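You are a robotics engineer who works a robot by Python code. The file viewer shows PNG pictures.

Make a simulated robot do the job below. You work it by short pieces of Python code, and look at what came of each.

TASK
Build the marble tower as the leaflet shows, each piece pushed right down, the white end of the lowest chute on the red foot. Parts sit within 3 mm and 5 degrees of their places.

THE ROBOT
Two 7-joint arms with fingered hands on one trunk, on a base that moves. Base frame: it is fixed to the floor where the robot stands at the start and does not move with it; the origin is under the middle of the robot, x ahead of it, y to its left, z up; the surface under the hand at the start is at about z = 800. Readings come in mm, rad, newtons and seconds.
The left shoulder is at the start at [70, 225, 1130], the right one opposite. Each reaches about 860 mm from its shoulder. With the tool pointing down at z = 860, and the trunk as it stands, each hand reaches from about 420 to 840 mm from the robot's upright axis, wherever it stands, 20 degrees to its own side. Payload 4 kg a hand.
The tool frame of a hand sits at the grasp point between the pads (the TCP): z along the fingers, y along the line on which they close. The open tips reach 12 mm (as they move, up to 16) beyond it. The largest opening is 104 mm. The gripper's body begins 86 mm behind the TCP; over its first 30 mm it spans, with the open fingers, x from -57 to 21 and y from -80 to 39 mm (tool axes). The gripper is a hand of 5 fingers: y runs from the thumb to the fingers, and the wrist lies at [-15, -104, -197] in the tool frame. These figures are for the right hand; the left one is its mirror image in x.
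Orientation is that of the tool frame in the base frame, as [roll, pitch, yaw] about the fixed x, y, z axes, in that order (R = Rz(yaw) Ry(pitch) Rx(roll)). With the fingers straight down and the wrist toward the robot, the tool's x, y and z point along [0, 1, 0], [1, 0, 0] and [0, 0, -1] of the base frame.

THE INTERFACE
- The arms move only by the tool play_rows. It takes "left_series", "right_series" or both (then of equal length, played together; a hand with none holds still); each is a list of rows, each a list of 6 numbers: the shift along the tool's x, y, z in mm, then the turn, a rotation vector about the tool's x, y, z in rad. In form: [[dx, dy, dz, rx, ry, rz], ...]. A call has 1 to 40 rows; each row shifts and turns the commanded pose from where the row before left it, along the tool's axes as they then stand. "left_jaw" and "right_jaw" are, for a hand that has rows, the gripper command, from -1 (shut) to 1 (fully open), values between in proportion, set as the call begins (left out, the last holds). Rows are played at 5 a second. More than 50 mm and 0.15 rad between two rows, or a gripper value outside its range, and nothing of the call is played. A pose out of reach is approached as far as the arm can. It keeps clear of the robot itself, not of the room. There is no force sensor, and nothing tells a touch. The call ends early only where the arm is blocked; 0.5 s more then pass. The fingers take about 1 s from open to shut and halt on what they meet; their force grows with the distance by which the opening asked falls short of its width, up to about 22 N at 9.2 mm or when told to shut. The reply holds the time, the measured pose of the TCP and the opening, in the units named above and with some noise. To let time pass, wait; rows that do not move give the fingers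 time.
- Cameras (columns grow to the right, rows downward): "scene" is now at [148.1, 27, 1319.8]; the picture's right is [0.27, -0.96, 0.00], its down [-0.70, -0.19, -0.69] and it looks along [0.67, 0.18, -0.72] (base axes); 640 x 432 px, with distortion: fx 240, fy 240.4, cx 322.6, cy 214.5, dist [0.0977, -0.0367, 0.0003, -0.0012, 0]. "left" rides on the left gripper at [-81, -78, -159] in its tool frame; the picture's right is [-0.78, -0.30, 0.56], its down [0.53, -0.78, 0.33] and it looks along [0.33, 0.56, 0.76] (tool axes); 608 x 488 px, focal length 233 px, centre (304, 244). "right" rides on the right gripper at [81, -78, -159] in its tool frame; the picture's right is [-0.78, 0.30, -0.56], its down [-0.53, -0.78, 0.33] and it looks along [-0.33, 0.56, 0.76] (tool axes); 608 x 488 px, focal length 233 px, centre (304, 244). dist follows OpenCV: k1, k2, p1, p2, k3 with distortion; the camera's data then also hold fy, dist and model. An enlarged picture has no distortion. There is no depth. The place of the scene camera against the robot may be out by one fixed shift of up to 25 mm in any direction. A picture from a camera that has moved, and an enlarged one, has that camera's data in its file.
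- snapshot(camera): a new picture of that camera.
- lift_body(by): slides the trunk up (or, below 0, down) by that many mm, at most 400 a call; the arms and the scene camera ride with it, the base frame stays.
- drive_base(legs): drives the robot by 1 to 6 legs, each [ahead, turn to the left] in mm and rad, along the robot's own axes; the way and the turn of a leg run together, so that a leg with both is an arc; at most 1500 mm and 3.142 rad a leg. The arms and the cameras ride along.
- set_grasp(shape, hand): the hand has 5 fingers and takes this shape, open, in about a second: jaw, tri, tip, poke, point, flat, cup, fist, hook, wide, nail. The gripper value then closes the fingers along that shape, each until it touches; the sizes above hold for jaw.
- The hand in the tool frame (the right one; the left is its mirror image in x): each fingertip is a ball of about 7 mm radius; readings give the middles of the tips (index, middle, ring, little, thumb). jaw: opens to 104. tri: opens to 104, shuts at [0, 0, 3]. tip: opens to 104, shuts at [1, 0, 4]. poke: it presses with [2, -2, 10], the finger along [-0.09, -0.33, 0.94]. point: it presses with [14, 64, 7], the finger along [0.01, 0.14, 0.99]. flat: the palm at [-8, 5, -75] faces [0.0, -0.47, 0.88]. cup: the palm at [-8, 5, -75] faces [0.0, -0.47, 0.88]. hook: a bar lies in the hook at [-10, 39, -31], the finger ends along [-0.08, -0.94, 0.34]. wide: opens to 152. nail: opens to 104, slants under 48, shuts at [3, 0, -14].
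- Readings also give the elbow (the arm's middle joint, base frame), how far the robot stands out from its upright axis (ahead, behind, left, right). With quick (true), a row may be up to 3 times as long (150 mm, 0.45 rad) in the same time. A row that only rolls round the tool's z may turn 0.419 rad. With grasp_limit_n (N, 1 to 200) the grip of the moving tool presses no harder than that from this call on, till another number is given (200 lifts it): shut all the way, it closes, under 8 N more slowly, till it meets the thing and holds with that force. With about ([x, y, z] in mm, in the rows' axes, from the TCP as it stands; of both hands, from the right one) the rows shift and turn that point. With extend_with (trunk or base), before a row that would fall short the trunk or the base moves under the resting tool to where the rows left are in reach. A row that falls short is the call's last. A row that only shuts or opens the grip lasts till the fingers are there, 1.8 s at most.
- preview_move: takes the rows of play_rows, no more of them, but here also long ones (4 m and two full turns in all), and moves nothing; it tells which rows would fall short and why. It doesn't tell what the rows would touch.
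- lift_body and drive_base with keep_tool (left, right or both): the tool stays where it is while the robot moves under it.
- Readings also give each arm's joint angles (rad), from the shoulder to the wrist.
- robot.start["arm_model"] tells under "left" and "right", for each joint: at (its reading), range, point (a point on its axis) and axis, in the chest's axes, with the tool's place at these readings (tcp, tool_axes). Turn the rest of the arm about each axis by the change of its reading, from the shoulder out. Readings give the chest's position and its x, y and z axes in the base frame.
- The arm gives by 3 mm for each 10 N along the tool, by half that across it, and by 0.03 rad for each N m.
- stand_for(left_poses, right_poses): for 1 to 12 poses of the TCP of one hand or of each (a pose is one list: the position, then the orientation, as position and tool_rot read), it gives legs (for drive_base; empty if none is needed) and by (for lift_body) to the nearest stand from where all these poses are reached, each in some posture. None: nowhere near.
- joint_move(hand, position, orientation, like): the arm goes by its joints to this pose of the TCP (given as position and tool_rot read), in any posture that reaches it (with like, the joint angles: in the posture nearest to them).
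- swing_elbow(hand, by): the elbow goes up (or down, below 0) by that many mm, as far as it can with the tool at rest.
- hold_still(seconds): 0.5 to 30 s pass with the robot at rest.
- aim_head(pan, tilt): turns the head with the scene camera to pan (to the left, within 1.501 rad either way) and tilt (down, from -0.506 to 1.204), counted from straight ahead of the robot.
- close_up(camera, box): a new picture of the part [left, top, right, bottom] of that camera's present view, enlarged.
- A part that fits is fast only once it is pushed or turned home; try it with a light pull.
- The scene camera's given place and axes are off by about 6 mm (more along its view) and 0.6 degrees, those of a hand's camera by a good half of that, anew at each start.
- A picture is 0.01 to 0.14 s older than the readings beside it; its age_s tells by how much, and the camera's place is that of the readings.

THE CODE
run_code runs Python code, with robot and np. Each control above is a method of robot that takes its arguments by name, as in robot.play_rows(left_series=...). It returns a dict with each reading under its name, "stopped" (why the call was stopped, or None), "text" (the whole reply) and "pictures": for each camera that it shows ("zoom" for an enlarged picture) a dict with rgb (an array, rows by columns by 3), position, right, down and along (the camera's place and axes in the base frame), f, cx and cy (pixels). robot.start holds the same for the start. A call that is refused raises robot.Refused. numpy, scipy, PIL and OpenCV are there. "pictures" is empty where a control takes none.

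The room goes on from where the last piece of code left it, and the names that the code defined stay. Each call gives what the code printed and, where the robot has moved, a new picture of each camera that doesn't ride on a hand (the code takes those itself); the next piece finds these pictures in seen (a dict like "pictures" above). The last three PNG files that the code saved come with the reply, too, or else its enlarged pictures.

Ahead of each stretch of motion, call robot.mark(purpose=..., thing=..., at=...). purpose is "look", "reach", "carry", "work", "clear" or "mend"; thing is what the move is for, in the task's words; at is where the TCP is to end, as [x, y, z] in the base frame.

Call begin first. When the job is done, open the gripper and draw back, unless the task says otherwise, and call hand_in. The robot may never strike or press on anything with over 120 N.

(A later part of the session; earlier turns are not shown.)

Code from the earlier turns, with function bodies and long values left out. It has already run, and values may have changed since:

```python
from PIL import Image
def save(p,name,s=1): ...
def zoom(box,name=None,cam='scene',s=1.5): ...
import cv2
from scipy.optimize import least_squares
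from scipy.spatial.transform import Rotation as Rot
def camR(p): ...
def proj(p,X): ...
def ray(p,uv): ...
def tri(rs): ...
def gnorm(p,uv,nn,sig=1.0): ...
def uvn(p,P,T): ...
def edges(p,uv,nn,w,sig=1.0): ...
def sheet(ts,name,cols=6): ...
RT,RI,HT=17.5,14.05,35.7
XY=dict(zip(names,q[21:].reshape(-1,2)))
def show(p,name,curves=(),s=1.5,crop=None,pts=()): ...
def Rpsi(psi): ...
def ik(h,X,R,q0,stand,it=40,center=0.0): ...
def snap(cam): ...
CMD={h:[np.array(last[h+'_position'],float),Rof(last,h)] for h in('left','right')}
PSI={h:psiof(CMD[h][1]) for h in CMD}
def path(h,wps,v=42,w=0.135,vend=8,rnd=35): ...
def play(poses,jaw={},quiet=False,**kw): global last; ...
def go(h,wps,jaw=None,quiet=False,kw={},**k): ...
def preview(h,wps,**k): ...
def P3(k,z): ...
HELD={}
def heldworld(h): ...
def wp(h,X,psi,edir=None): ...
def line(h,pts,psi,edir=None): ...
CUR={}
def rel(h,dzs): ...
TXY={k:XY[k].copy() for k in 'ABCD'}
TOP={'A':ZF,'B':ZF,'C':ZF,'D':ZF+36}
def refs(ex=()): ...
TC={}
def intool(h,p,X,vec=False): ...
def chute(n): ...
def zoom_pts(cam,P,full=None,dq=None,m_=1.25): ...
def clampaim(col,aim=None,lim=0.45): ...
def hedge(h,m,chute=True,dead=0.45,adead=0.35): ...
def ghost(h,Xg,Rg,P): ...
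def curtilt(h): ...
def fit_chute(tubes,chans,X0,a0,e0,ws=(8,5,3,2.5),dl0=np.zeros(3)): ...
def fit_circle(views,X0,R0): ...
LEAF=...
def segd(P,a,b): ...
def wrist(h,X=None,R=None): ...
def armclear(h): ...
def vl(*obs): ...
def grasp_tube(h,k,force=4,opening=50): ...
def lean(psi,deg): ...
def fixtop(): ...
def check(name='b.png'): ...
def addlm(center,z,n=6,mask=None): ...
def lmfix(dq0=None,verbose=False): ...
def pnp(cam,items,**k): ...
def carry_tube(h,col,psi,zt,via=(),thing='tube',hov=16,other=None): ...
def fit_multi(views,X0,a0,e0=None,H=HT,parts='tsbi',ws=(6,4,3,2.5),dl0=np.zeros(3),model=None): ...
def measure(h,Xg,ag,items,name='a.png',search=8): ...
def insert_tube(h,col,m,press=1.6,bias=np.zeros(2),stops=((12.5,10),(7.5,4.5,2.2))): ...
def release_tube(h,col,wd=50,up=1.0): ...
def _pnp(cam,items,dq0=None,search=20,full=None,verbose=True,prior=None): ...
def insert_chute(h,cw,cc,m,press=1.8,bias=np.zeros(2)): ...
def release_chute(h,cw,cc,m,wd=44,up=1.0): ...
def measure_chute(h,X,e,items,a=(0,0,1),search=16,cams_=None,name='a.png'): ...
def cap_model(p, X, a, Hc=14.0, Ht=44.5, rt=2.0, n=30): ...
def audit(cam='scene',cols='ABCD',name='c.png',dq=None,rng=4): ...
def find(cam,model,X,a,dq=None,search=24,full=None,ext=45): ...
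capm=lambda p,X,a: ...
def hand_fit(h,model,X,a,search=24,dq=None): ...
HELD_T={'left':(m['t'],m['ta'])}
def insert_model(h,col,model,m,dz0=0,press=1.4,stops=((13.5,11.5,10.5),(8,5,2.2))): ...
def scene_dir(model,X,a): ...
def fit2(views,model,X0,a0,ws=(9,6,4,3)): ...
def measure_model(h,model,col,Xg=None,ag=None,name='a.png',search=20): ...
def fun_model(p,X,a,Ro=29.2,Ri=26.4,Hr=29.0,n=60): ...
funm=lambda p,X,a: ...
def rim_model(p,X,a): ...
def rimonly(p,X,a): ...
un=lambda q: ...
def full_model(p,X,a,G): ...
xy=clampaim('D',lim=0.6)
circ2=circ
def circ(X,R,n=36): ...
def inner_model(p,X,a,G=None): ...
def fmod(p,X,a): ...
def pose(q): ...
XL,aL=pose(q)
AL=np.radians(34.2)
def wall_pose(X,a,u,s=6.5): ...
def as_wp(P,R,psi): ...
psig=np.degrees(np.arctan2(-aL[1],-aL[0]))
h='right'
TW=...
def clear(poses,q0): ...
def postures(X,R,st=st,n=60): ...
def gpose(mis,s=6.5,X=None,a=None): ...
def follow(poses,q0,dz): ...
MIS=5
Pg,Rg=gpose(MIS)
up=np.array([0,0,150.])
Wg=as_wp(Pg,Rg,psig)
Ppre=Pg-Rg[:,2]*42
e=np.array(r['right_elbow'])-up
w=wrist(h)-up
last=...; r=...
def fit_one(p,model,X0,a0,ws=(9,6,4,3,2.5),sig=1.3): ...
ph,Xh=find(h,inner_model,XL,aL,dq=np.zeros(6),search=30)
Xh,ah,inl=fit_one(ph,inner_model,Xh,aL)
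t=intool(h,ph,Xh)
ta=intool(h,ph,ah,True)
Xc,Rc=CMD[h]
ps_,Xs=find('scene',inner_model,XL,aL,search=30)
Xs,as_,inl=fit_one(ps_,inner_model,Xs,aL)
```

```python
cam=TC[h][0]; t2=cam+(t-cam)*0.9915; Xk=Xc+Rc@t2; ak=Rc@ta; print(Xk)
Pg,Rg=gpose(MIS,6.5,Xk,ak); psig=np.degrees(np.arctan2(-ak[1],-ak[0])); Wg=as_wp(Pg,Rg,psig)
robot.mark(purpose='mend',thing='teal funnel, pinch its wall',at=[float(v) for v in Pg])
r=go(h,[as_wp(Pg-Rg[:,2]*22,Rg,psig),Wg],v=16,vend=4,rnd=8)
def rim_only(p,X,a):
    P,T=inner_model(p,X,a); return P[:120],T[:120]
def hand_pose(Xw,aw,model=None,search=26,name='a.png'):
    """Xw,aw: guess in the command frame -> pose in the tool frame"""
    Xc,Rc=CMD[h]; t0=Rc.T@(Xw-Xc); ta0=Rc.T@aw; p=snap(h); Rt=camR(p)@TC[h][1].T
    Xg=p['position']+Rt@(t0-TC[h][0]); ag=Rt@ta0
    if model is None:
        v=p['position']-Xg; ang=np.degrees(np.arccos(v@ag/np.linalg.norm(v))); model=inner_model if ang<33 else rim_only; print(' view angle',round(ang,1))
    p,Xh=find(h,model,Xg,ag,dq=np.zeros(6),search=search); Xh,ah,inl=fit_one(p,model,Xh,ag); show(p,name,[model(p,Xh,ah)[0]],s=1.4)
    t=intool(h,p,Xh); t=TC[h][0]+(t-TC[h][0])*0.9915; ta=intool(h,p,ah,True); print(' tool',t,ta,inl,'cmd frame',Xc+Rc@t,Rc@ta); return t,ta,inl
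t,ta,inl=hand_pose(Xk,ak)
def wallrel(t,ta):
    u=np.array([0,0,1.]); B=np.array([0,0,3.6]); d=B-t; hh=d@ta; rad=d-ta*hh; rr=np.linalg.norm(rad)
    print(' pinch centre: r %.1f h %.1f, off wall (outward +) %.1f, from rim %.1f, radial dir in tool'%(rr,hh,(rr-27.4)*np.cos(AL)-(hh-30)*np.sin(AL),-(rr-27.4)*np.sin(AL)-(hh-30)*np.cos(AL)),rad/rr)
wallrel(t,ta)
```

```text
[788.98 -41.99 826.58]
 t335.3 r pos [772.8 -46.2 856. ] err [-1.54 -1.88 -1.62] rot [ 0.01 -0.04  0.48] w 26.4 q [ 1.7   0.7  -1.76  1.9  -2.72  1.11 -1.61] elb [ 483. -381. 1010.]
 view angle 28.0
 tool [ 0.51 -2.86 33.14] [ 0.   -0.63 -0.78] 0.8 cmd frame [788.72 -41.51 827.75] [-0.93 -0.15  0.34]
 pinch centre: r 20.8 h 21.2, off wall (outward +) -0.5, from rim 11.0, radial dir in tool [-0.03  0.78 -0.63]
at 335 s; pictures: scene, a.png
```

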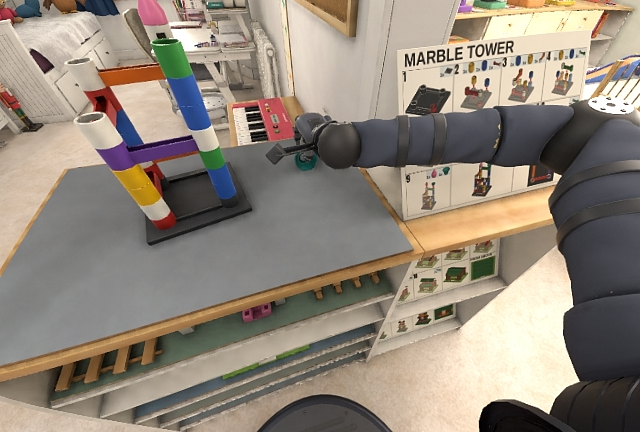

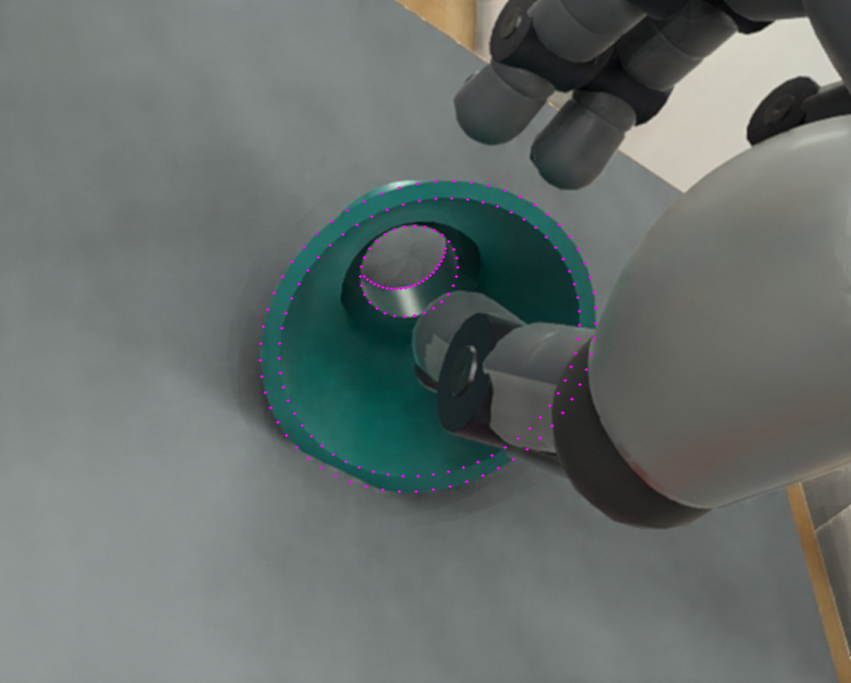

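```python
r=play({h:rel(h,[0])},{h:0},grasp_limit_n=12); print(r['right_fingertips'],r['right_width'])
Xc,Rc=CMD[h]; t,ta,inl=hand_pose(Xc+Rc@t,Rc@ta,search=34); wallrel(t,ta)
```

```text
t336.8 r pos [772.6 -46.1 856.1] err [-1.74 -1.78 -1.52] rot [ 0.01 -0.04  0.48] w 0.0 q [ 1.7   0.7  -1.76  1.9  -2.72  1.11 -1.61] elb [ 483. -381. 1010.]
[[8.9, 8.3, 4.6], [-8.9, 8.2, 3.6], [-24.4, -7.1, -56.1], [-36.4, -8.2, -62.3], [0.0, -7.6, 2.6]] 0.0
 view angle 27.6
 tool [ 0.91 -3.45 31.15] [-0.01 -0.65 -0.76] 0.77 cmd frame [787.14 -41.36 829.15] [-0.94 -0.16  0.32]
 pinch centre: r 20.5 h 18.7, off wall (outward +) 0.7, from rim 13.2, radial dir in tool [-0.03  0.76 -0.65]
at 337 s; pictures: scene, a.png
```

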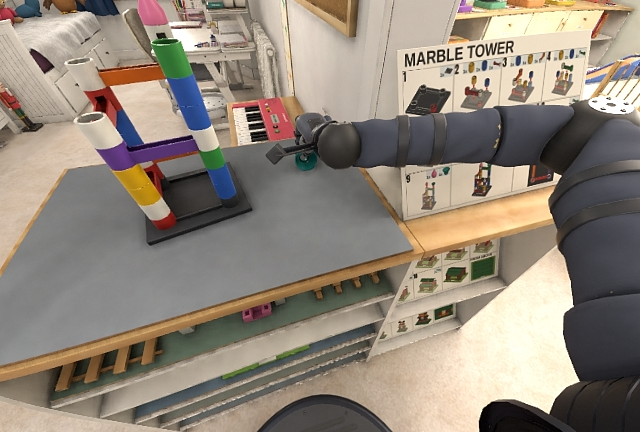

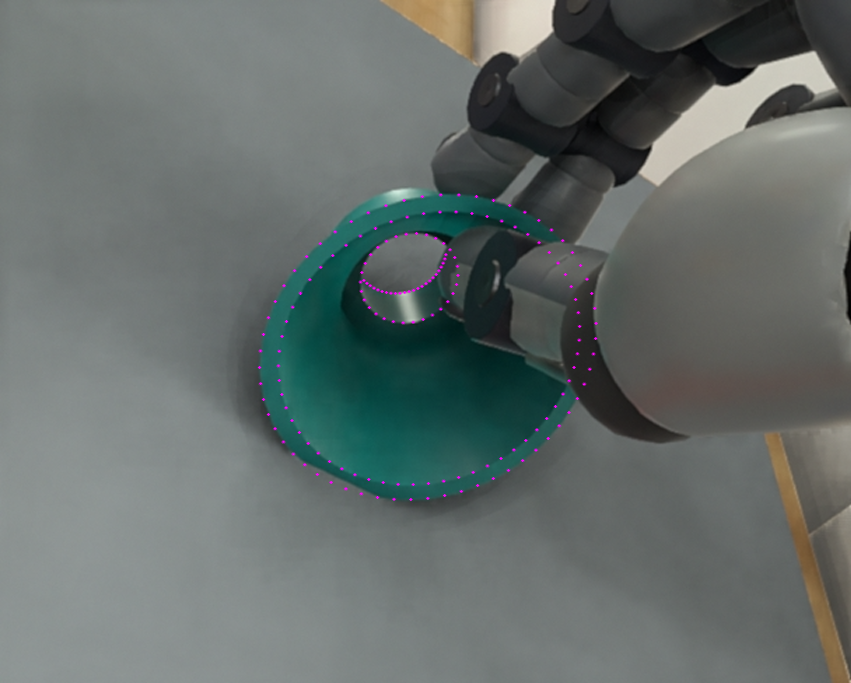

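```python
robot.mark(purpose='carry',thing='teal funnel',at=[float(v) for v in CMD[h][0]+[0,0,30]])
r=play({h:rel(h,[4,11,20,27,30])}); print(r['right_fingertips'])
Xc,Rc=CMD[h]; t,ta,inl=hand_pose(Xc+Rc@t,Rc@ta,search=34); wallrel(t,ta)
```

```text
t338.2 r pos [773.5 -46.6 886. ] err [-0.84 -2.28 -1.62] rot [ 0.01 -0.04  0.48] w 0.0 q [ 1.75  0.7  -1.73  1.9  -2.64  1.12 -1.67] elb [ 482. -385. 1026.]
[[8.5, 5.8, 2.9], [-9.3, 4.4, 4.1], [-25.3, -6.0, -65.0], [-36.3, -7.1, -69.5], [0.0, -7.6, 2.6]]
 view angle 29.2
 tool [-2.09 -8.33 35.43] [-0.01 -0.56 -0.83] 0.56 cmd frame [785.67 -44.63 852.96] [-0.89 -0.15  0.42]
 pinch centre: r 24.8 h 21.7, off wall (outward +) 2.5, from rim 8.3, radial dir in tool [ 0.09  0.82 -0.56]
at 338 s; pictures: scene, a.png
```

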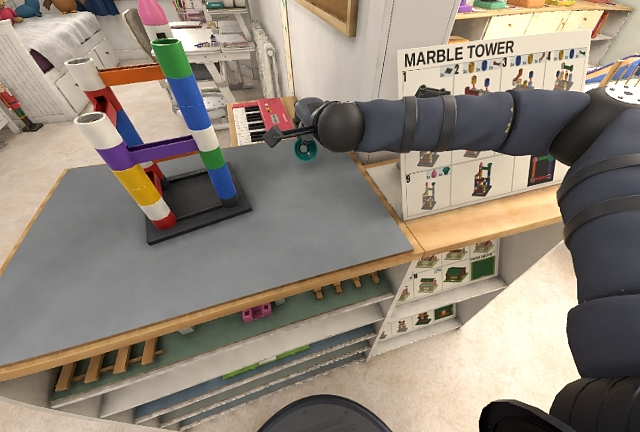

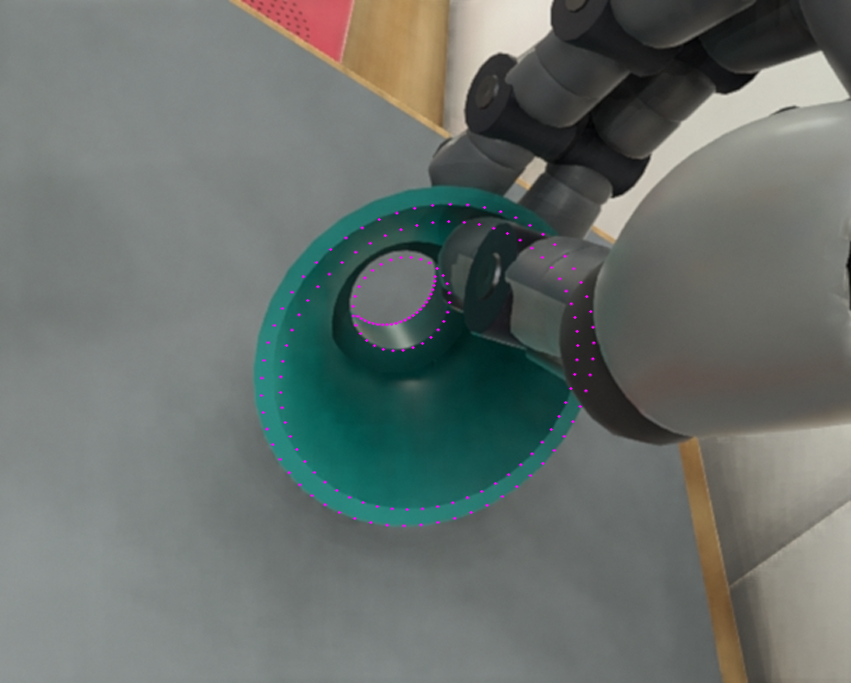

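```python
def hand_multi(t0,ta0,model=None,name='a.png',dang=(-16,-8,0,8),dy=(-6,0,6),search=40):
    p0=snap(h); Rt=camR(p0)@TC[h][1].T; W=lambda t:p0['position']+Rt@(t-TC[h][0])
    model=model or inner_model
    p=zoom_pts(h,model(p0,W(t0),Rt@ta0)[0],p0,np.zeros(6),2.2); res=[]
    for d in dang:
        for e in dy:
            Rr=Rot.from_rotvec(np.radians([d,e,0])).as_matrix(); B=np.array([0,0,3.6]); X=W(B+Rr@(t0-B)); a=Rt@Rr@ta0
            uv,nn=uvn(p,*model(p,X,a)); g=np.arange(-search,search+1,3.); dd=np.stack(np.meshgrid(g,g),-1).reshape(-1,2)
            sc=np.minimum(gnorm(p,uv[None]+dd[:,None],nn[None],2.0),8).mean(1); X=p['position']+ray(p,proj(p,X)[0]+dd[sc.argmax()])*np.linalg.norm(X-p['position'])
            res.append(fit_one(p,model,X,a,ws=(12,9,6,4,3,2.5)))
    X,a,inl=max(res,key=lambda r:r[2]); show(p,name,[model(p,X,a)[0]],s=1.4)
    t=intool(h,p,X); t=TC[h][0]+(t-TC[h][0])*0.9915; ta=intool(h,p,a,True); print(' tool',t,np.round(ta,3).tolist(),inl,sorted([r[2] for r in res])[-4:]); return t,ta,inl
t,ta,inl=hand_multi(t,ta,dang=(-10,0,10),dy=(-6,0,6)); wallrel(t,ta)
Xc,Rc=CMD[h]; t_b,ta_b,inl=hand_pose(Xc+Rc@t,Rc@ta,name='b.png'); print(np.degrees(np.linalg.norm(ta_b-ta)))
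us=proj(snap('scene'),(Xc+Rc@t)[None])[0]; zoom([us[0]-40,us[1]-32,us[0]+40,us[1]+22],'c.png',s=1.3)
```

```text
tool [ 0.41 -9.61 30.82] [0.027, -0.528, -0.849] 0.85 [0.56, 0.57, 0.85, 0.85]
 pinch centre: r 22.5 h 18.0, off wall (outward +) 2.7, from rim 12.6, radial dir in tool [-0.04  0.85 -0.53]
 view angle 23.8
 tool [ 0.48 -9.63 30.71] [ 0.03 -0.53 -0.85] 0.85 cmd frame [781.76 -42.65 856.34] [-0.88 -0.11  0.45]
0.07259986979101657
at 338 s; pictures: a.png, b.png, c.png
```

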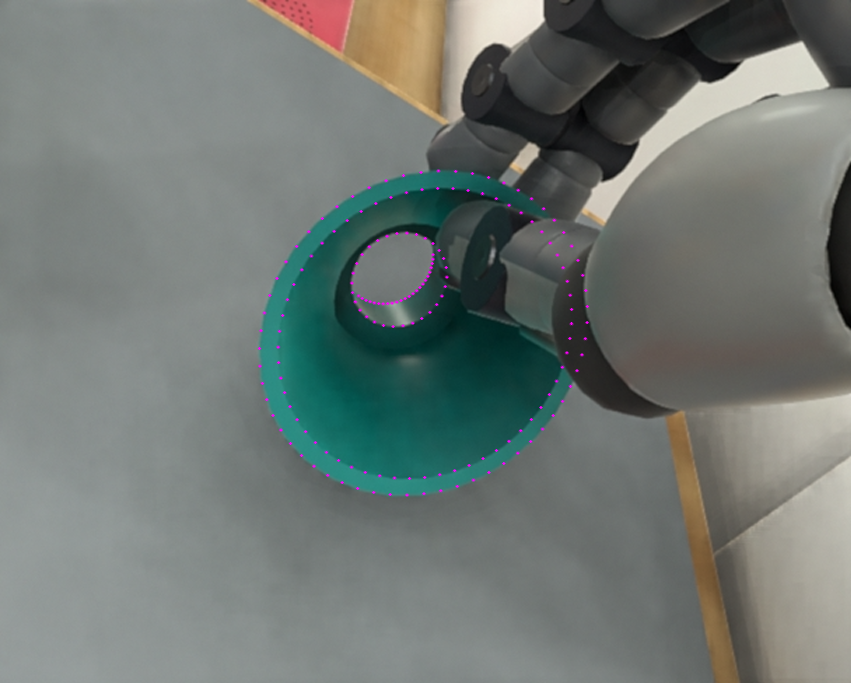

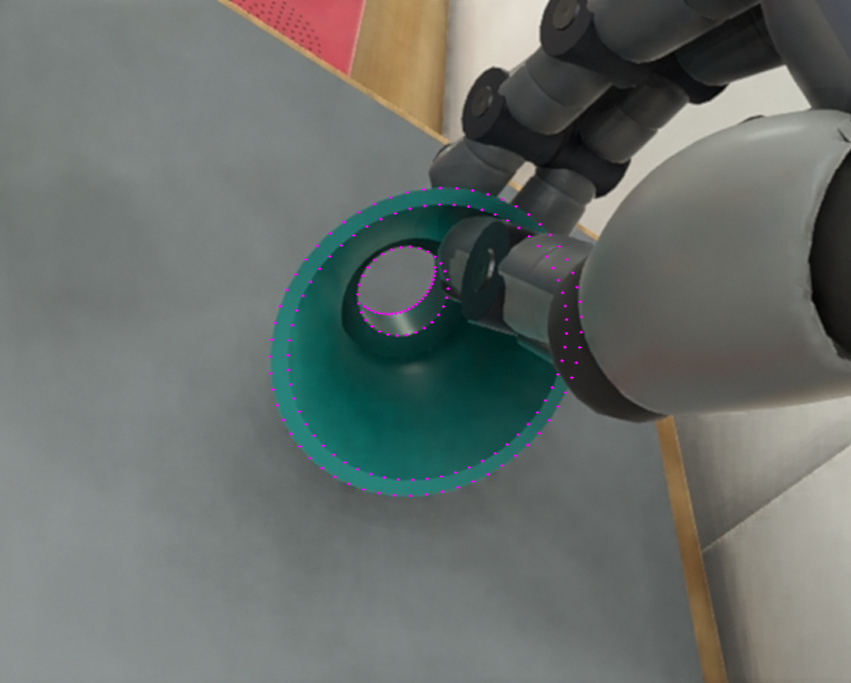

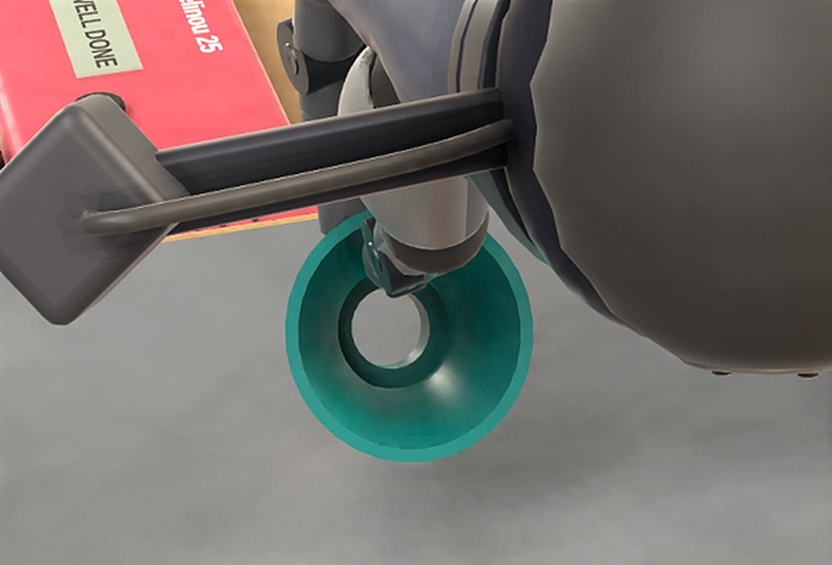

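```python
t=(t+t_b)/2; ta=(ta+ta_b)/2; ta/=np.linalg.norm(ta)
HELD[h]=dict(X=t.copy(),a=ta.copy(),e=None); HELD_T[h]=(t.copy(),ta.copy())
UP=220.
def carry_wps(psi,off):
    o=np.array([0,0,off]); W1=wp(h,np.r_[xy,TOP['D']+55]+o,psi); W2=wp(h,np.r_[xy,TOP['D']+22]+o,psi)
    t0=curtilt(h) if False else Rot.from_matrix(CMD[h][1]@Rpsi(PSI[h]).T).as_rotvec()
    return [(np.array([735,-20,1175.])+o,psi*0.6+PSI[h]*0.4,W1[2]*0.7+t0*0.3),W1,W2]
for psi in (-20,-10):
    wps=carry_wps(psi,-UP); W3=wp(h,np.r_[xy,TOP['D']-2-UP],psi)
    print(psi,wps[1],preview(h,wps+[W3])[:300])
    ps_=path(h,wps+[W3],v=36); o=follow([(X+[0,0,UP],Rr,a_) for X,Rr,a_ in ps_],last['right_joint angles'],-150+UP)
    hb=[(0,0,10),(24,41,-40),(24,45,-70),(-58,45,-70),(24,-68,-100),(-58,-68,-100),(81,-78,-159),(24,20,-129),(-58,20,-129)]
    TC_=np.array([np.r_[XY['C'],z] for z in np.arange(1000,1146,5)])
    dC=[np.linalg.norm(np.array([X+[0,0,UP]+Rr@np.array(v,float) for v in hb])[:,None]-TC_[None],axis=2).min() for X,Rr,_ in ps_]
    fb=[X+[0,0,UP]+Rr@(t-ta*8) for X,Rr,_ in ps_]
    print(np.round(np.c_[o,dC,fb],1))
```

```text
-20 (array([670.41, 115.66, 955.29]), -20, array([ 0.22,  0.51, -0.  ])) every row is in reach
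right fingertips at the last pose, as now bent (base frame): [[676.0, 120.0, 891.0], [668.0, 105.0, 891.0], [688.0, 79.0, 955.0], [685.0, 68.0, 958.0], [662.0, 116.0, 898.0]]
[[ 772.2  -43.  1111.2    0.   482.5 -377.8 1256.4   -2.6    1.1   -1.7  207.6  186.4  785.3  -40.2 1075.8]
 [ 768.   -40.4 1118.5    0.   482.8 -372.7 1268.9   -2.4    1.1   -1.7  204.7  186.4  778.2  -37.  1082.1]
 [ 761.6  -36.5 1129.4    0.   483.8 -363.9 1283.4   -2.2    1.2   -1.7  198.9  186.7  767.5  -32.2 1092.1]
 [ 755.3  -32.5 1140.3    0.   485.7 -353.4 1295.    -2.     1.2   -1.8  191.6  187.1  756.6  -27.5 1102.7]
 [ 748.8  -28.4 1151.1    0.   488.5 -340.6 1304.6   -1.9    1.3   -1.8  183.5  187.1  745.7  -22.5 1113.8]
 [ 741.5  -21.8 1161.3    0.   492.2 -324.  1313.2   -1.7    1.4   -1.9  176.6  184.4  734.   -15.1 1124.7]
 [ 732.3  -10.3 1170.3    0.   496.4 -302.1 1321.9   -1.6    1.4   -1.9  173.9  176.4  720.6   -2.9 1135. ]
 [ 718.5   14.6 1175.1    0.   500.6 -271.  1330.3   -1.5    1.5   -1.9  183.1  154.1  703.2   22.6 1141.3]
 [ 703.7   45.7 1175.1    0.   502.5 -238.3 1336.5   -1.4    1.6   -1.8  200.4  125.1  686.1   54.2 1142.6]
 [ 688.9   76.8 1175.2    0.   501.8 -203.2 1340.3   -1.3    1.6   -1.8  219.1   98.   669.    85.8 1144.2]
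 [ 674.3  107.6 1171.6    0.   498.9 -166.8 1339.2   -1.2    1.7   -1.8  239.7   73.1  652.3  116.9 1142.1]
 [ 670.4  115.7 1145.1    0.   502.7 -163.3 1329.4   -1.2    1.6   -1.8  240.9   57.1  647.9  125.1 1116.1]
 [ 670.4  115.7 1125.9    0.   506.1 -167.2 1322.5   -1.2    1.6   -1.7  237.8   55.6  647.9  125.1 1096.9]
 [ 670.4  115.7 1118.3    0.   507.4 -168.5 1319.5   -1.2    1.6   -1.7  236.7   55.6  647.9  125.1 1089.3]]
-10 (array([671.72, 119.72, 955.29]), -10, array([ 0.12,  0.54, -0.  ])) every row is in reach
right fingertips at the last pose, as now bent (base frame): [[676.0, 125.0, 892.0], [671.0, 109.0, 891.0], [695.0, 86.0, 955.0], [694.0, 75.0, 958.0], [663.0, 119.0, 898.0]]
[[ 772.2  -43.  1111.3    0.   482.4 -377.7 1256.9   -2.6    1.1   -1.7  207.4  186.   785.3  -40.3 1075.8]
 [ 767.9  -40.3 1118.7    0.   482.7 -372.2 1270.3   -2.4    1.1   -1.7  204.   185.2  778.   -37.4 1082.2]
 [ 761.4  -36.3 1129.7    0.   483.8 -362.7 1285.9   -2.2    1.2   -1.8  197.4  184.2  766.9  -33.  1092.3]
 [ 755.   -32.3 1140.8    0.   485.9 -351.1 1297.9   -2.     1.2   -1.9  189.5  183.4  755.7  -28.7 1103. ]
 [ 748.4  -28.  1151.8    0.   489.1 -337.  1307.5   -1.8    1.3   -1.9  181.   182.1  744.5  -24.  1114.3]
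 [ 740.9  -21.  1162.2    0.   493.2 -318.7 1315.9   -1.7    1.4   -2.   174.1  178.   732.3  -16.7 1125.4]
 [ 731.3   -8.4 1171.2    0.   497.8 -294.4 1323.9   -1.6    1.5   -2.   172.1  167.9  718.4   -3.8 1135.9]
 [ 717.4   18.9 1175.1    0.   502.1 -261.4 1331.    -1.5    1.5   -2.   183.9  142.4  700.9   23.7 1141.3]
 [ 703.3   50.  1175.1    0.   503.6 -228.3 1335.6   -1.4    1.6   -2.   201.7  113.2  684.4   55.1 1142.6]
 [ 689.2   81.2 1175.2    0.   502.4 -192.7 1337.8   -1.3    1.6   -2.   221.3   86.4  668.    86.4 1144.2]
 [ 675.2  111.9 1171.4    0.   498.9 -155.7 1335.1   -1.2    1.7   -2.   243.2   62.8  651.9  117.3 1142. ]
 [ 671.7  119.7 1144.9    0.   502.8 -153.1 1324.6   -1.2    1.6   -2.   244.1   45.8  647.9  125.1 1115.9]
 [ 671.7  119.7 1125.9    0.   506.4 -157.4 1317.4   -1.2    1.6   -1.9  240.5   42.   647.9  125.1 1096.9]
 [ 671.7  119.7 1118.3    0.   507.9 -158.9 1314.3   -1.2    1.6   -1.9  239.3   39.5  647.9  125.1 1089.3]]
at 338 s; pictures: scene
```

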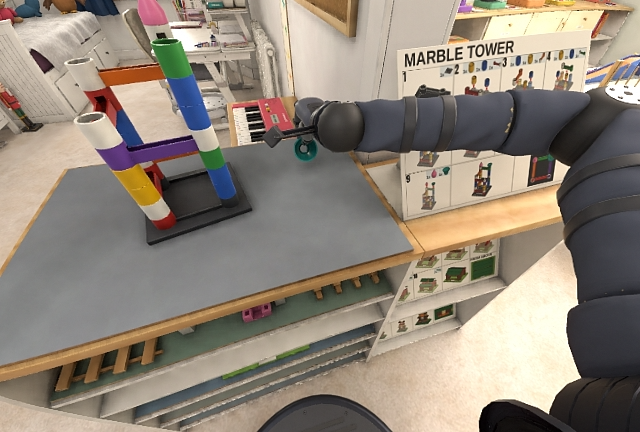

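```python
psi=-20
robot.mark(purpose='carry',thing='teal funnel',at=[float(v) for v in wp(h,np.r_[xy,TOP['D']+22],psi)[0]])
z0={k:last[k+'_position'][2] for k in ('left','right')}
last=r=robot.lift_body(by=UP); dzs={k:r[k+'_position'][2]-z0[k] for k in z0}; print(dzs,r['stopped'],r['right_fingertips'])
assert not r['stopped']
for k in dzs: CMD[k][0]=CMD[k][0]+[0,0,dzs[k]]
Xc,Rc=CMD[h]; t1,ta1,inl=hand_pose(Xc+Rc@t,Rc@ta,name='b.png')
assert inl>0.7 and np.linalg.norm(t1-t)<2.5, 'shifted'
r=go(h,carry_wps(psi,0),v=34,vend=5); print(r['right_fingertips'])
Xc,Rc=CMD[h]; t1,ta1,inl=hand_pose(Xc+Rc@t,Rc@ta,name='b.png'); wallrel(t1,ta1)
save(snap(h),'c.png',1.5)
us=proj(snap('scene'),P3('D',TOP['D']+15)[None])[0]; zoom([us[0]-54,us[1]-40,us[0]+54,us[1]+33],'a.png',s=1.4)
```

```text
{'left': 219.60000000000014, 'right': 219.79999999999995} None [[7.9, 6.2, 4.0], [-8.1, 4.7, 5.4], [-25.2, -5.0, -64.9], [-37.6, -4.8, -69.1], [0.1, -7.3, 1.9]]
 view angle 23.8
 tool [  1.95 -12.39  31.28] [ 0.01 -0.52 -0.85] 0.37 cmd frame [ 779.48  -41.52 1074.23] [-0.88 -0.13  0.46]
Traceback (most recent call last):
  File "code134", line 8, in <module>
    assert inl>0.7 and np.linalg.norm(t1-t)<2.5, 'shifted'
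           ^^^^^^^^^^^^^^^^^^^^^^^^^^^^^^^^^^^^
AssertionError: shifted
at 342 s; pictures: scene, b.png
```

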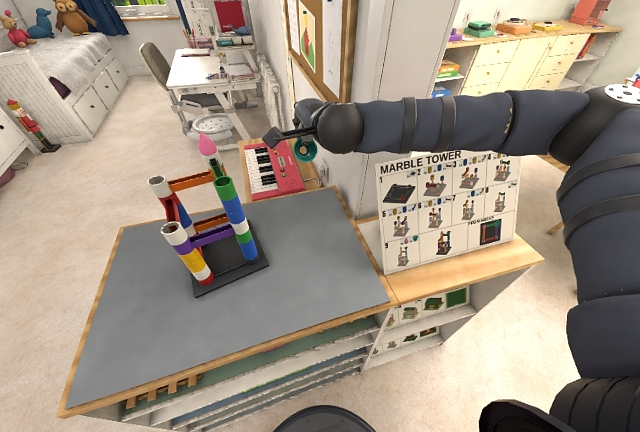

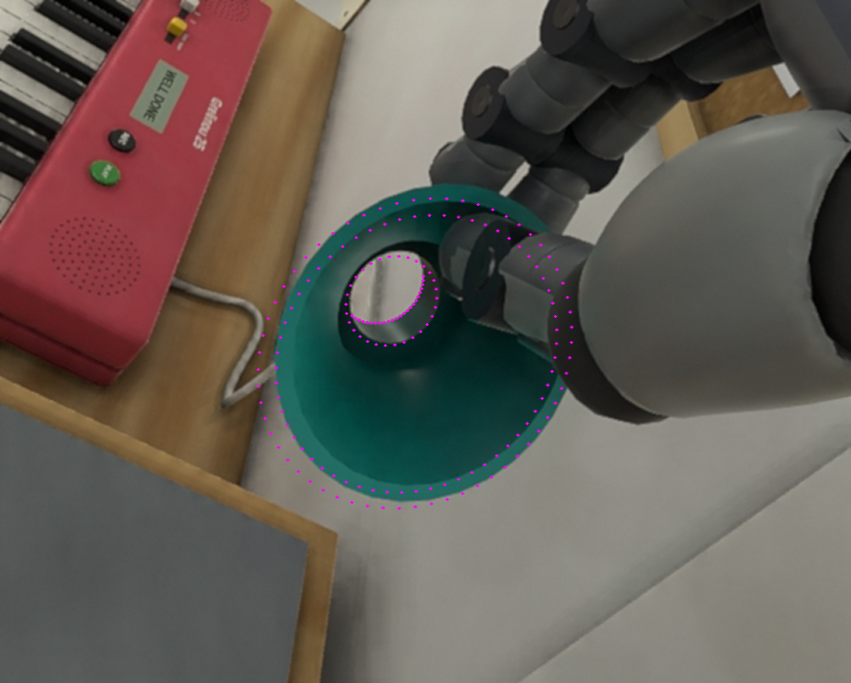

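```python
t1,ta1,inl=hand_multi(t,ta,dang=(-8,-3,2),dy=(-6,-3,0,3,6),search=21); wallrel(t1,ta1); print('turned',np.degrees(np.linalg.norm(ta1-ta)),t1-t)
print(last['right_width'],last['right_fingertips'])
```

```text
tool [  1.93 -11.9   30.31] [-0.02, -0.454, -0.891] 0.89 [0.88, 0.88, 0.89, 0.89]
 pinch centre: r 22.8 h 18.4, off wall (outward +) 2.7, from rim 12.2, radial dir in tool [-0.07  0.89 -0.45]
turned 5.557447684244838 [ 1.49 -2.28 -0.45]
0.0 [[7.9, 6.2, 4.0], [-8.1, 4.7, 5.4], [-25.2, -5.0, -64.9], [-37.6, -4.8, -69.1], [0.1, -7.3, 1.9]]
at 342 s; pictures: a.png
```

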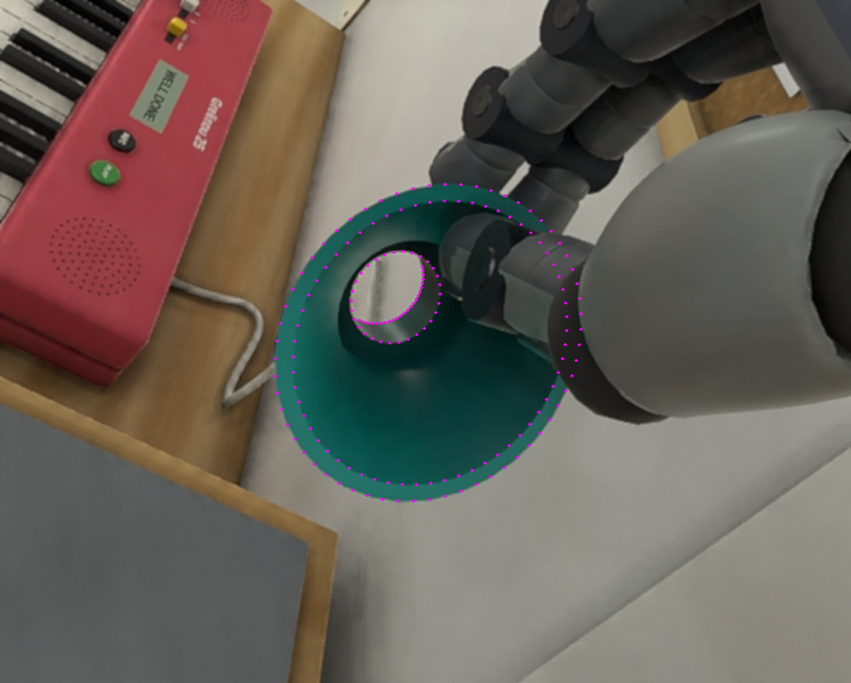

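```python
t,ta=t1,ta1/np.linalg.norm(ta1)
HELD[h]=dict(X=t.copy(),a=ta.copy(),e=None); HELD_T[h]=(t.copy(),ta.copy())
wps=carry_wps(psi,0); wps[-1]=wp(h,np.r_[xy,TOP['D']+25],psi)
tx=preview(h,wps); assert tx.startswith('every'),tx
r=go(h,wps,v=34,vend=5); print(r['right_fingertips'])
t1,ta1,inl=hand_multi(t,ta,dang=(-8,-3,2),dy=(-6,0,6),search=21,name='b.png'); wallrel(t1,ta1); print('turned',np.degrees(np.linalg.norm(ta1-ta)),t1-t)
save(snap(h),'c.png',1.5)
us=proj(snap('scene'),P3('D',TOP['D']+15)[None])[0]; zoom([us[0]-54,us[1]-40,us[0]+54,us[1]+33],'a.png',s=1.4)
```

```text
t344.7 r pos [ 668.8  113.4 1146.3] err [-1.52 -2.1   0.4 ] rot [ 0.01 -0.13  0.2 ] w 0.0 q [ 1.89  0.   -1.54  0.99 -1.5   1.76 -1.72] elb [ 512. -157. 1302.]
[[9.5, 6.1, 4.2], [-8.1, 4.7, 5.4], [-25.2, -5.0, -64.9], [-37.6, -4.8, -69.1], [1.3, -7.7, 2.1]]
 tool [  1.1  -12.34  30.72] [-0.001, -0.435, -0.901] 0.87 [0.86, 0.86, 0.86, 0.87]
 pinch centre: r 22.9 h 19.1, off wall (outward +) 2.5, from rim 11.6, radial dir in tool [-0.05  0.9  -0.43]
turned 1.666540073859477 [-0.83 -0.44  0.41]
at 345 s; pictures: scene, b.png, c.png, a.png
```

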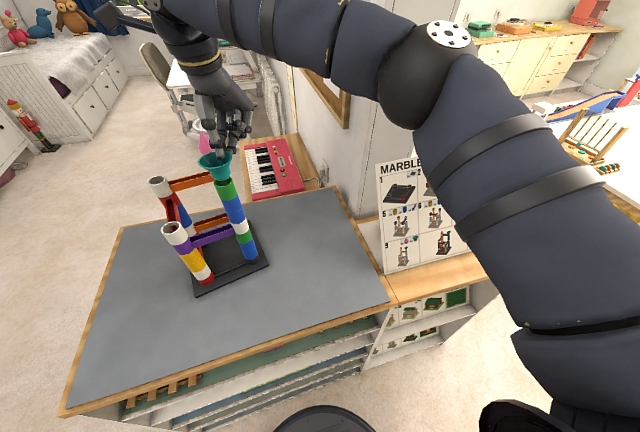

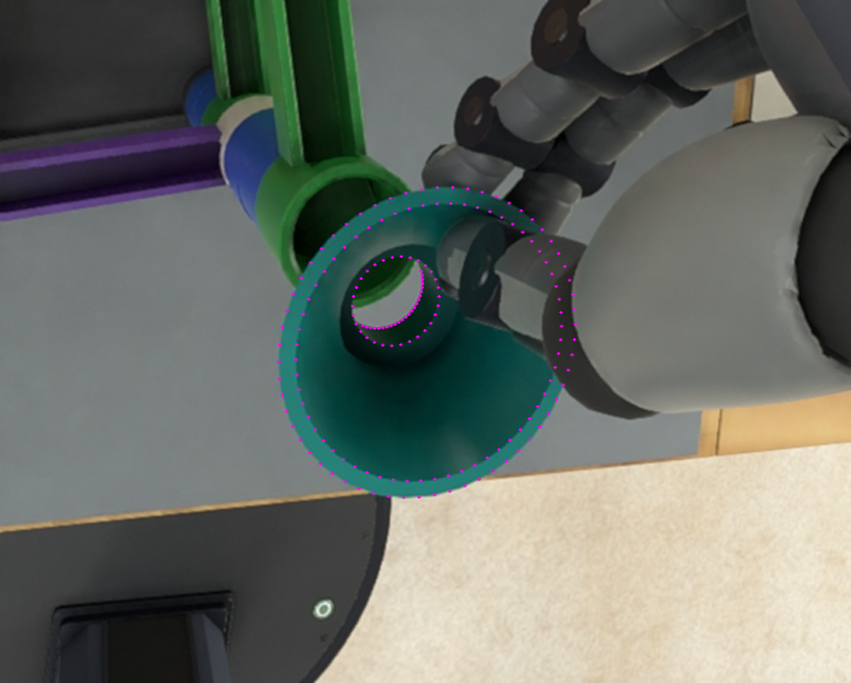

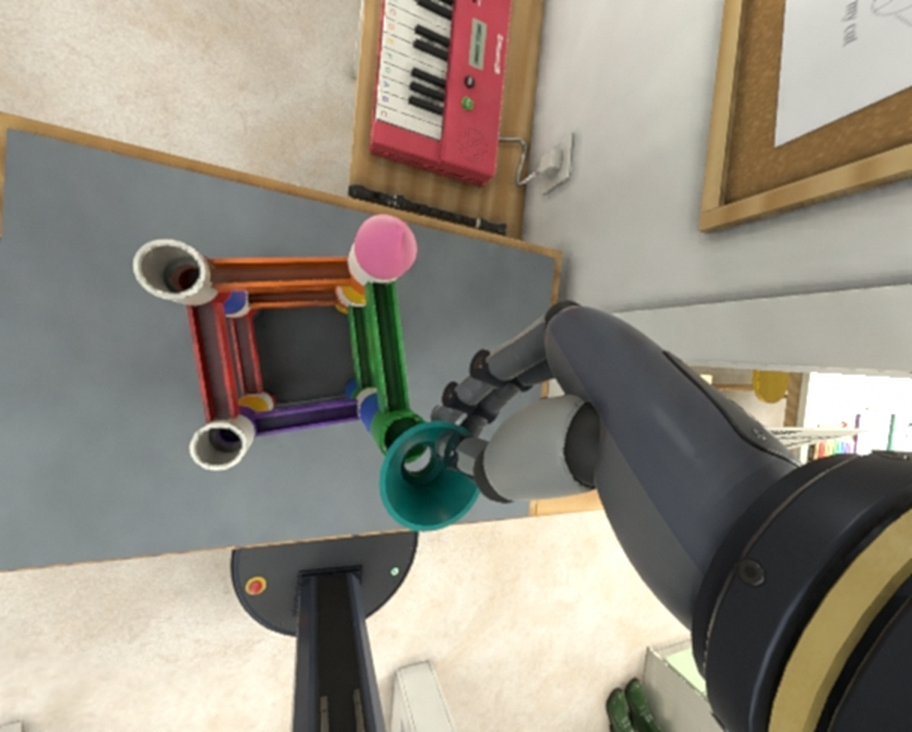

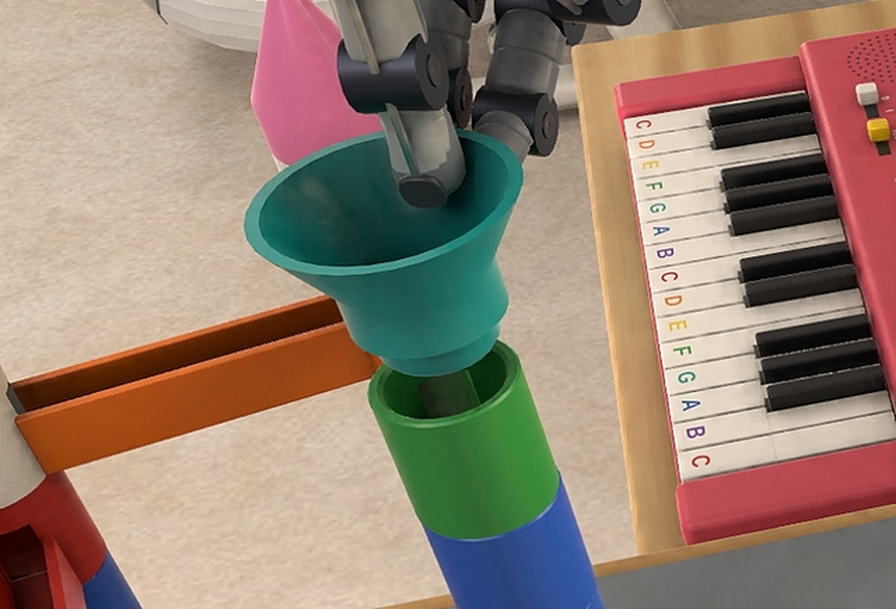

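```python
t,ta=t1,ta1/np.linalg.norm(ta1); HELD_T[h]=(t.copy(),ta.copy())
print(refs(['D']))
m=measure_model(h,fmod,'D',search=16)
# the socket itself in both views
def sock_model(p,X,a):
    cs=[circ2(p,X,a,RT,0,n=60),circ2(p,X,a,RI,0,n=60)]
    return np.vstack([c[0] for c in cs]),np.vstack([c[1] for c in cs])
def fit_ray(p,model,X,a,ws=(6,4,3,2.5),mask=None):
    d=(X-p['position']); d/=np.linalg.norm(d); e1=np.cross(d,[0,0,1.]); e1/=np.linalg.norm(e1); e2=np.cross(d,e1); q=np.zeros(2); un=lambda q:X+q[0]*e1+q[1]*e2
    for w in ws:
        uv,nn=uvn(p,*model(p,un(q),a)); ed,ok,g=edges(p,uv,nn,w)
        if mask is not None: ok=ok&mask(p,uv)
        fr=lambda q:((proj(p,model(p,un(q),a)[0])-ed)*nn).sum(1)[ok]
        q=least_squares(lambda q:np.r_[fr(q),q/3],q,loss='cauchy',f_scale=0.8).x
    return un(q),int((abs(fr(q))<1).sum())
from matplotlib.path import Path as MP
def notfunnel(m):
    def f(p,uv):
        P=np.vstack([circ2(p,m['X'],m['a'],r_,h_)[0] for r_,h_ in((30,30),(18.5,0),(15,-8))]); H=cv2.convexHull(proj(p,P).astype(np.float32))
        return np.array([cv2.pointPolygonTest(H,(float(x),float(y)),False)<0 for x,y in uv])
    return f
def socket(m,name='b.png'):
    S=np.r_[TXY['D'],TOP['D']]; Z=np.array([0,0,1.]); rays=[]; ts=[]
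    for cam in (h,'scene'):
        full=snap(cam); p=zoom_pts(cam,np.vstack([circ(S,30),circ(m['X']+[0,0,30],30)]),full,CUR[cam],1.3)
        Xs,n=fit_ray(p,sock_model,S,Z,mask=notfunnel(m)); print('  socket by',cam,Xs-S,n); rays.append((p['position'],(Xs-p['position'])/np.linalg.norm(Xs-p['position'])))
        show(p,'t.png',[sock_model(p,Xs,Z)[0],fmod(p,m['X'],m['a'])[0]],s=1.0); ts.append(cv2.resize(np.array(Image.open('t.png')),(640,470)))
    sheet(ts,name,2); Xs,err=tri(rays); print('  socket',Xs-S,'funnel - socket',m['X']-Xs); return Xs
Xs=socket(m)
```

```text
[('A', array([ 607.71,  238.14, 1027.51]), 35.7), ('B', array([ 719.23,  278.46, 1063.39]), 35.7), ('C', array([ 759.67,  165.95, 1099.27]), 35.7)]
 meas [-5.38 -4.62 22.54] tilt [1.72 0.81] [0.83, 0.87] scale [-0.47 -0.13] tool [  0.47 -11.99  32.23] refs ['A', 'B', 'D']
Traceback (most recent call last):
  File "code137", line 16, in <module>
    from matplotlib.path import Path as MP
ModuleNotFoundError: No module named 'matplotlib'
at 345 s; pictures: a.png
```

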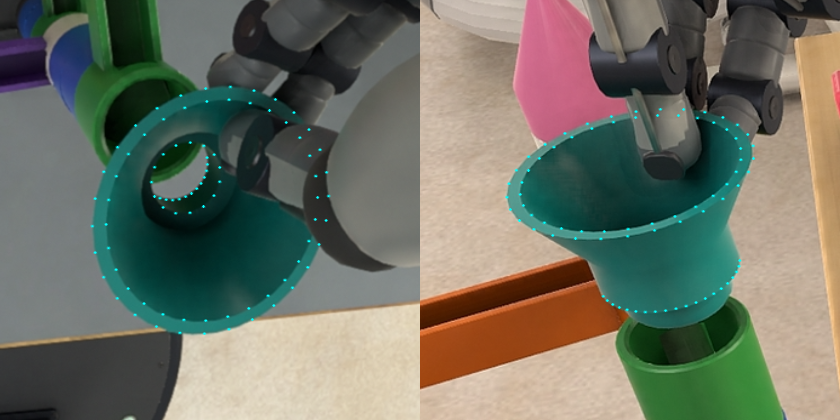

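```python
def notfunnel(m):
    def f(p,uv):
        P=np.vstack([circ2(p,m['X'],m['a'],r_,h_)[0] for r_,h_ in((30,30),(18.5,0),(15,-8))]); H=cv2.convexHull(proj(p,P).astype(np.float32))
        return np.array([cv2.pointPolygonTest(H,(float(x),float(y)),False)<0 for x,y in uv])
    return f
def socket(m,name='b.png'):
    S=np.r_[TXY['D'],TOP['D']]; Z=np.array([0,0,1.]); rays=[]; ts=[]
    for cam in (h,'scene'):
        full=snap(cam); p=zoom_pts(cam,np.vstack([circ(S,30),circ(m['X']+[0,0,30],30)]),full,CUR[cam],1.3)
        Xs,n=fit_ray(p,sock_model,S,Z,mask=notfunnel(m)); print('  socket by',cam,Xs-S,n); rays.append((p['position'],(Xs-p['position'])/np.linalg.norm(Xs-p['position'])))
        show(p,'t.png',[sock_model(p,Xs,Z)[0],fmod(p,m['X'],m['a'])[0]],s=1.0); ts.append(cv2.resize(np.array(Image.open('t.png')),(640,470)))
    sheet(ts,name,2); Xs,err=tri(rays); print('  socket',Xs-S,'funnel - socket',m['X']-Xs); return Xs
Xs=socket(m); print(TXY['D'],XY['D'],heldworld(h))
```

```text
socket by right [ 0.17  0.21 -0.1 ] 52
  socket by scene [-0.67 -0.05 -0.91] 72
  socket [-0.13 -0.01 -1.25] funnel - socket [-6.38 -4.3  23.78]
[648.46 124.98] [647.33 125.29] (array([ 647.88,  125.14, 1124.27]), array([-0.,  0.,  1.]), None)
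at 345 s; pictures: t.png, b.png
```

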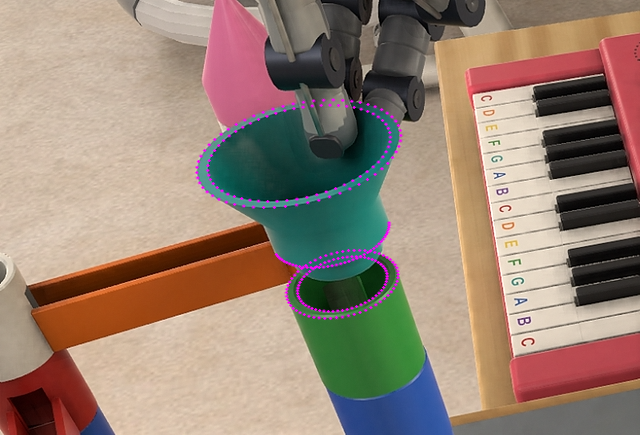

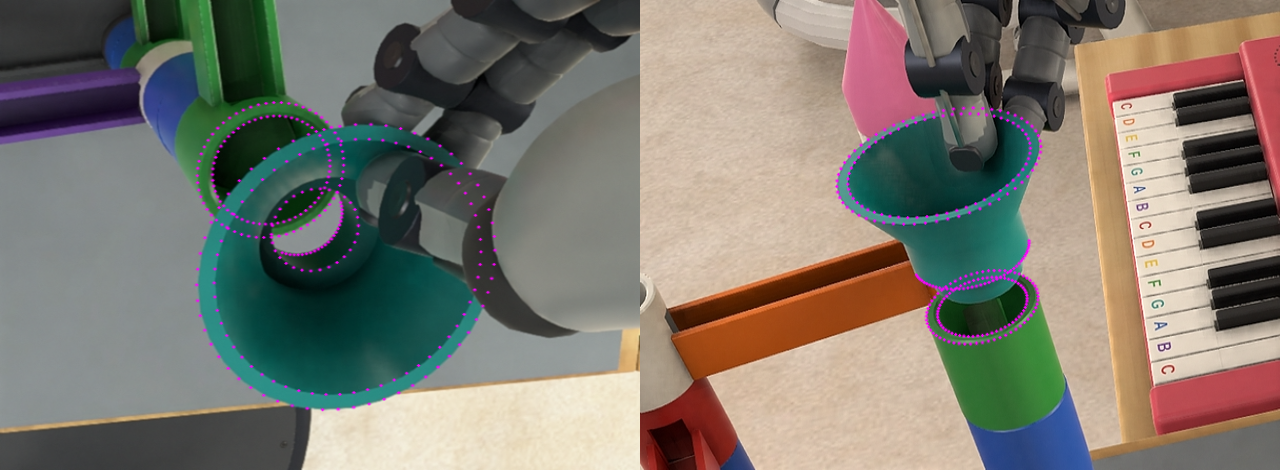

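```python
ZB=1.0   # the scene camera reads the socket about 1 mm low from this height
def meas():
    m=measure_model(h,fmod,'D',search=12); m['X']=m['X']+[0,0,ZB]; return m
m['X']=m['X']+[0,0,ZB]
zs_=TOP['D']; xy=clampaim('D',lim=0.4); pt=lambda dz: np.r_[xy,zs_+dz]
robot.mark(purpose='work',thing='teal funnel, push it into the green end of the top chute',at=[float(v) for v in wp(h,pt(0),psi)[0]])
hedge(h,m,False,adead=0.5)
Xn=heldworld(h)[0]
play({h:line(h,[np.r_[(Xn[:2]+xy)/2,zs_+20],pt(15.5),pt(12.5),pt(11)],psi)})
m=meas(); print('off',m['X']-pt(0)); Xs=socket(m)
```

```text
t346.0 r pos [ 672.2  117.6 1135. ] err [-3.15 -1.57  0.89] rot [-0.08 -0.13  0.18] w 0.0 q [ 1.87  0.01 -1.55  1.02 -1.53  1.72 -1.69] elb [ 514. -161. 1300.]
 meas [ 0.68 -1.68  9.5 ] tilt [0.38 1.55] [0.77, 0.76] scale [-0.52 -0.12] tool [ -0.26 -11.97  32.11] refs ['A', 'B']
off [-0.06 -1.48 10.5 ]
  socket by right [-0.24 -0.42  0.19] 5
  socket by scene [-0.28  0.61 -0.1 ] 25
  socket [-0.42  0.06  0.26] funnel - socket [-0.03 -1.43 10.25]
at 346 s; pictures: scene, a.png, t.png, b.png
```

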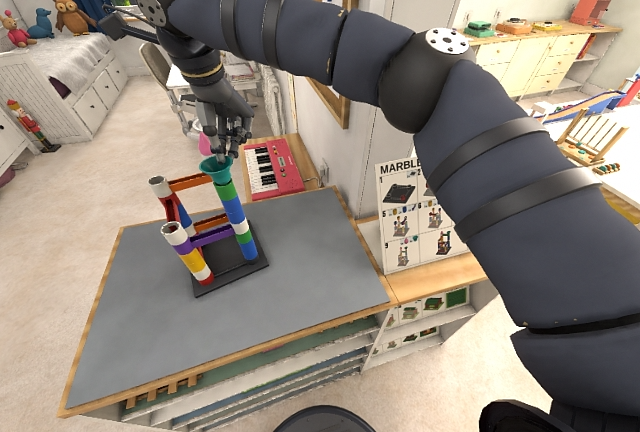

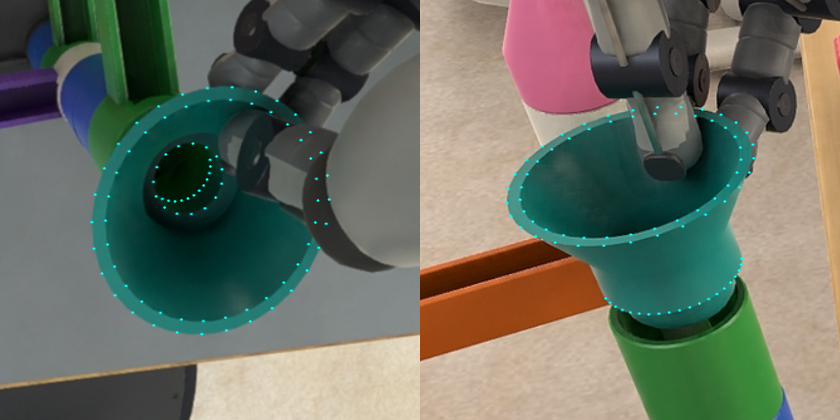

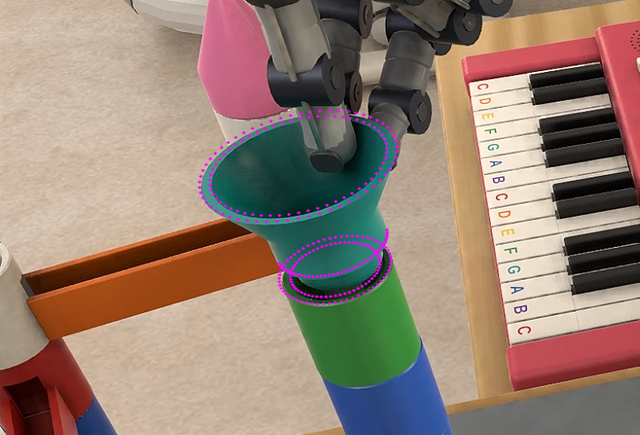

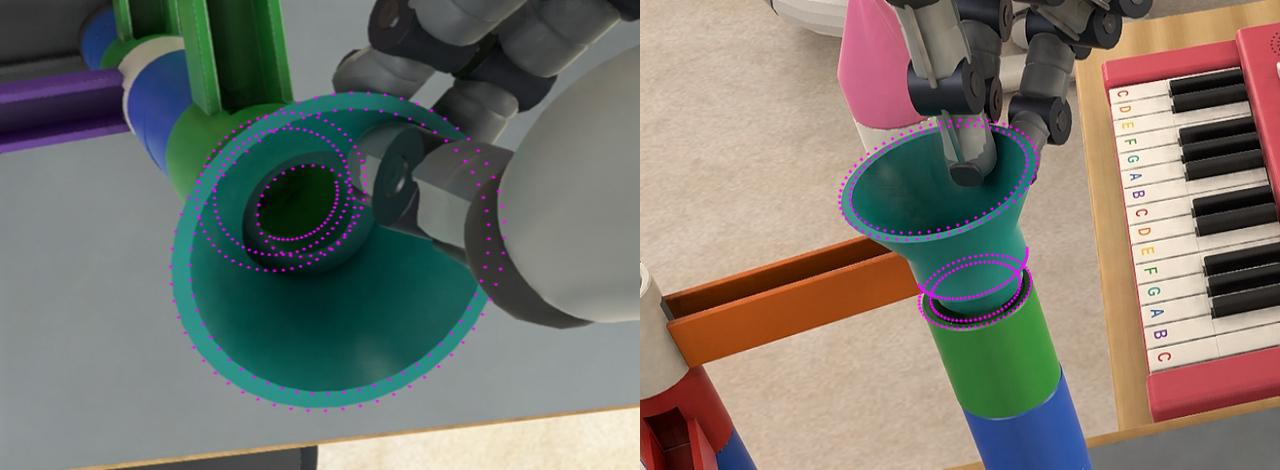

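```python
m['X']=m['X']-[0,0,0.5]; ZB=0.5
hedge(h,m,False,dead=0.3,adead=1.0)
play({h:line(h,[pt(9.3),pt(7.2),pt(4.6),pt(2.2)],psi)})
m=meas(); print('off',m['X']-pt(0))
us=proj(snap('scene'),P3('D',TOP['D']+5)[None])[0]; zoom([us[0]-36,us[1]-28,us[0]+36,us[1]+21],'b.png',s=1.3)
```

```text
t347.3 r pos [ 674.3  117.  1125.6] err [-0.9  -2.5  -0.75] rot [-0.17  0.08 -0.03] w 0.0 q [ 1.85  0.04 -1.55  1.06 -1.53  1.69 -1.66] elb [ 520. -168. 1294.]
 meas [2.01 1.15 1.15] tilt [-1.13 -2.31] [0.82, 0.66] scale [-0.38  0.06] tool [  1.48 -11.84  31.97] refs ['A', 'B']
off [1.27 1.35 1.65]
at 347 s; pictures: scene, a.png, b.png
```

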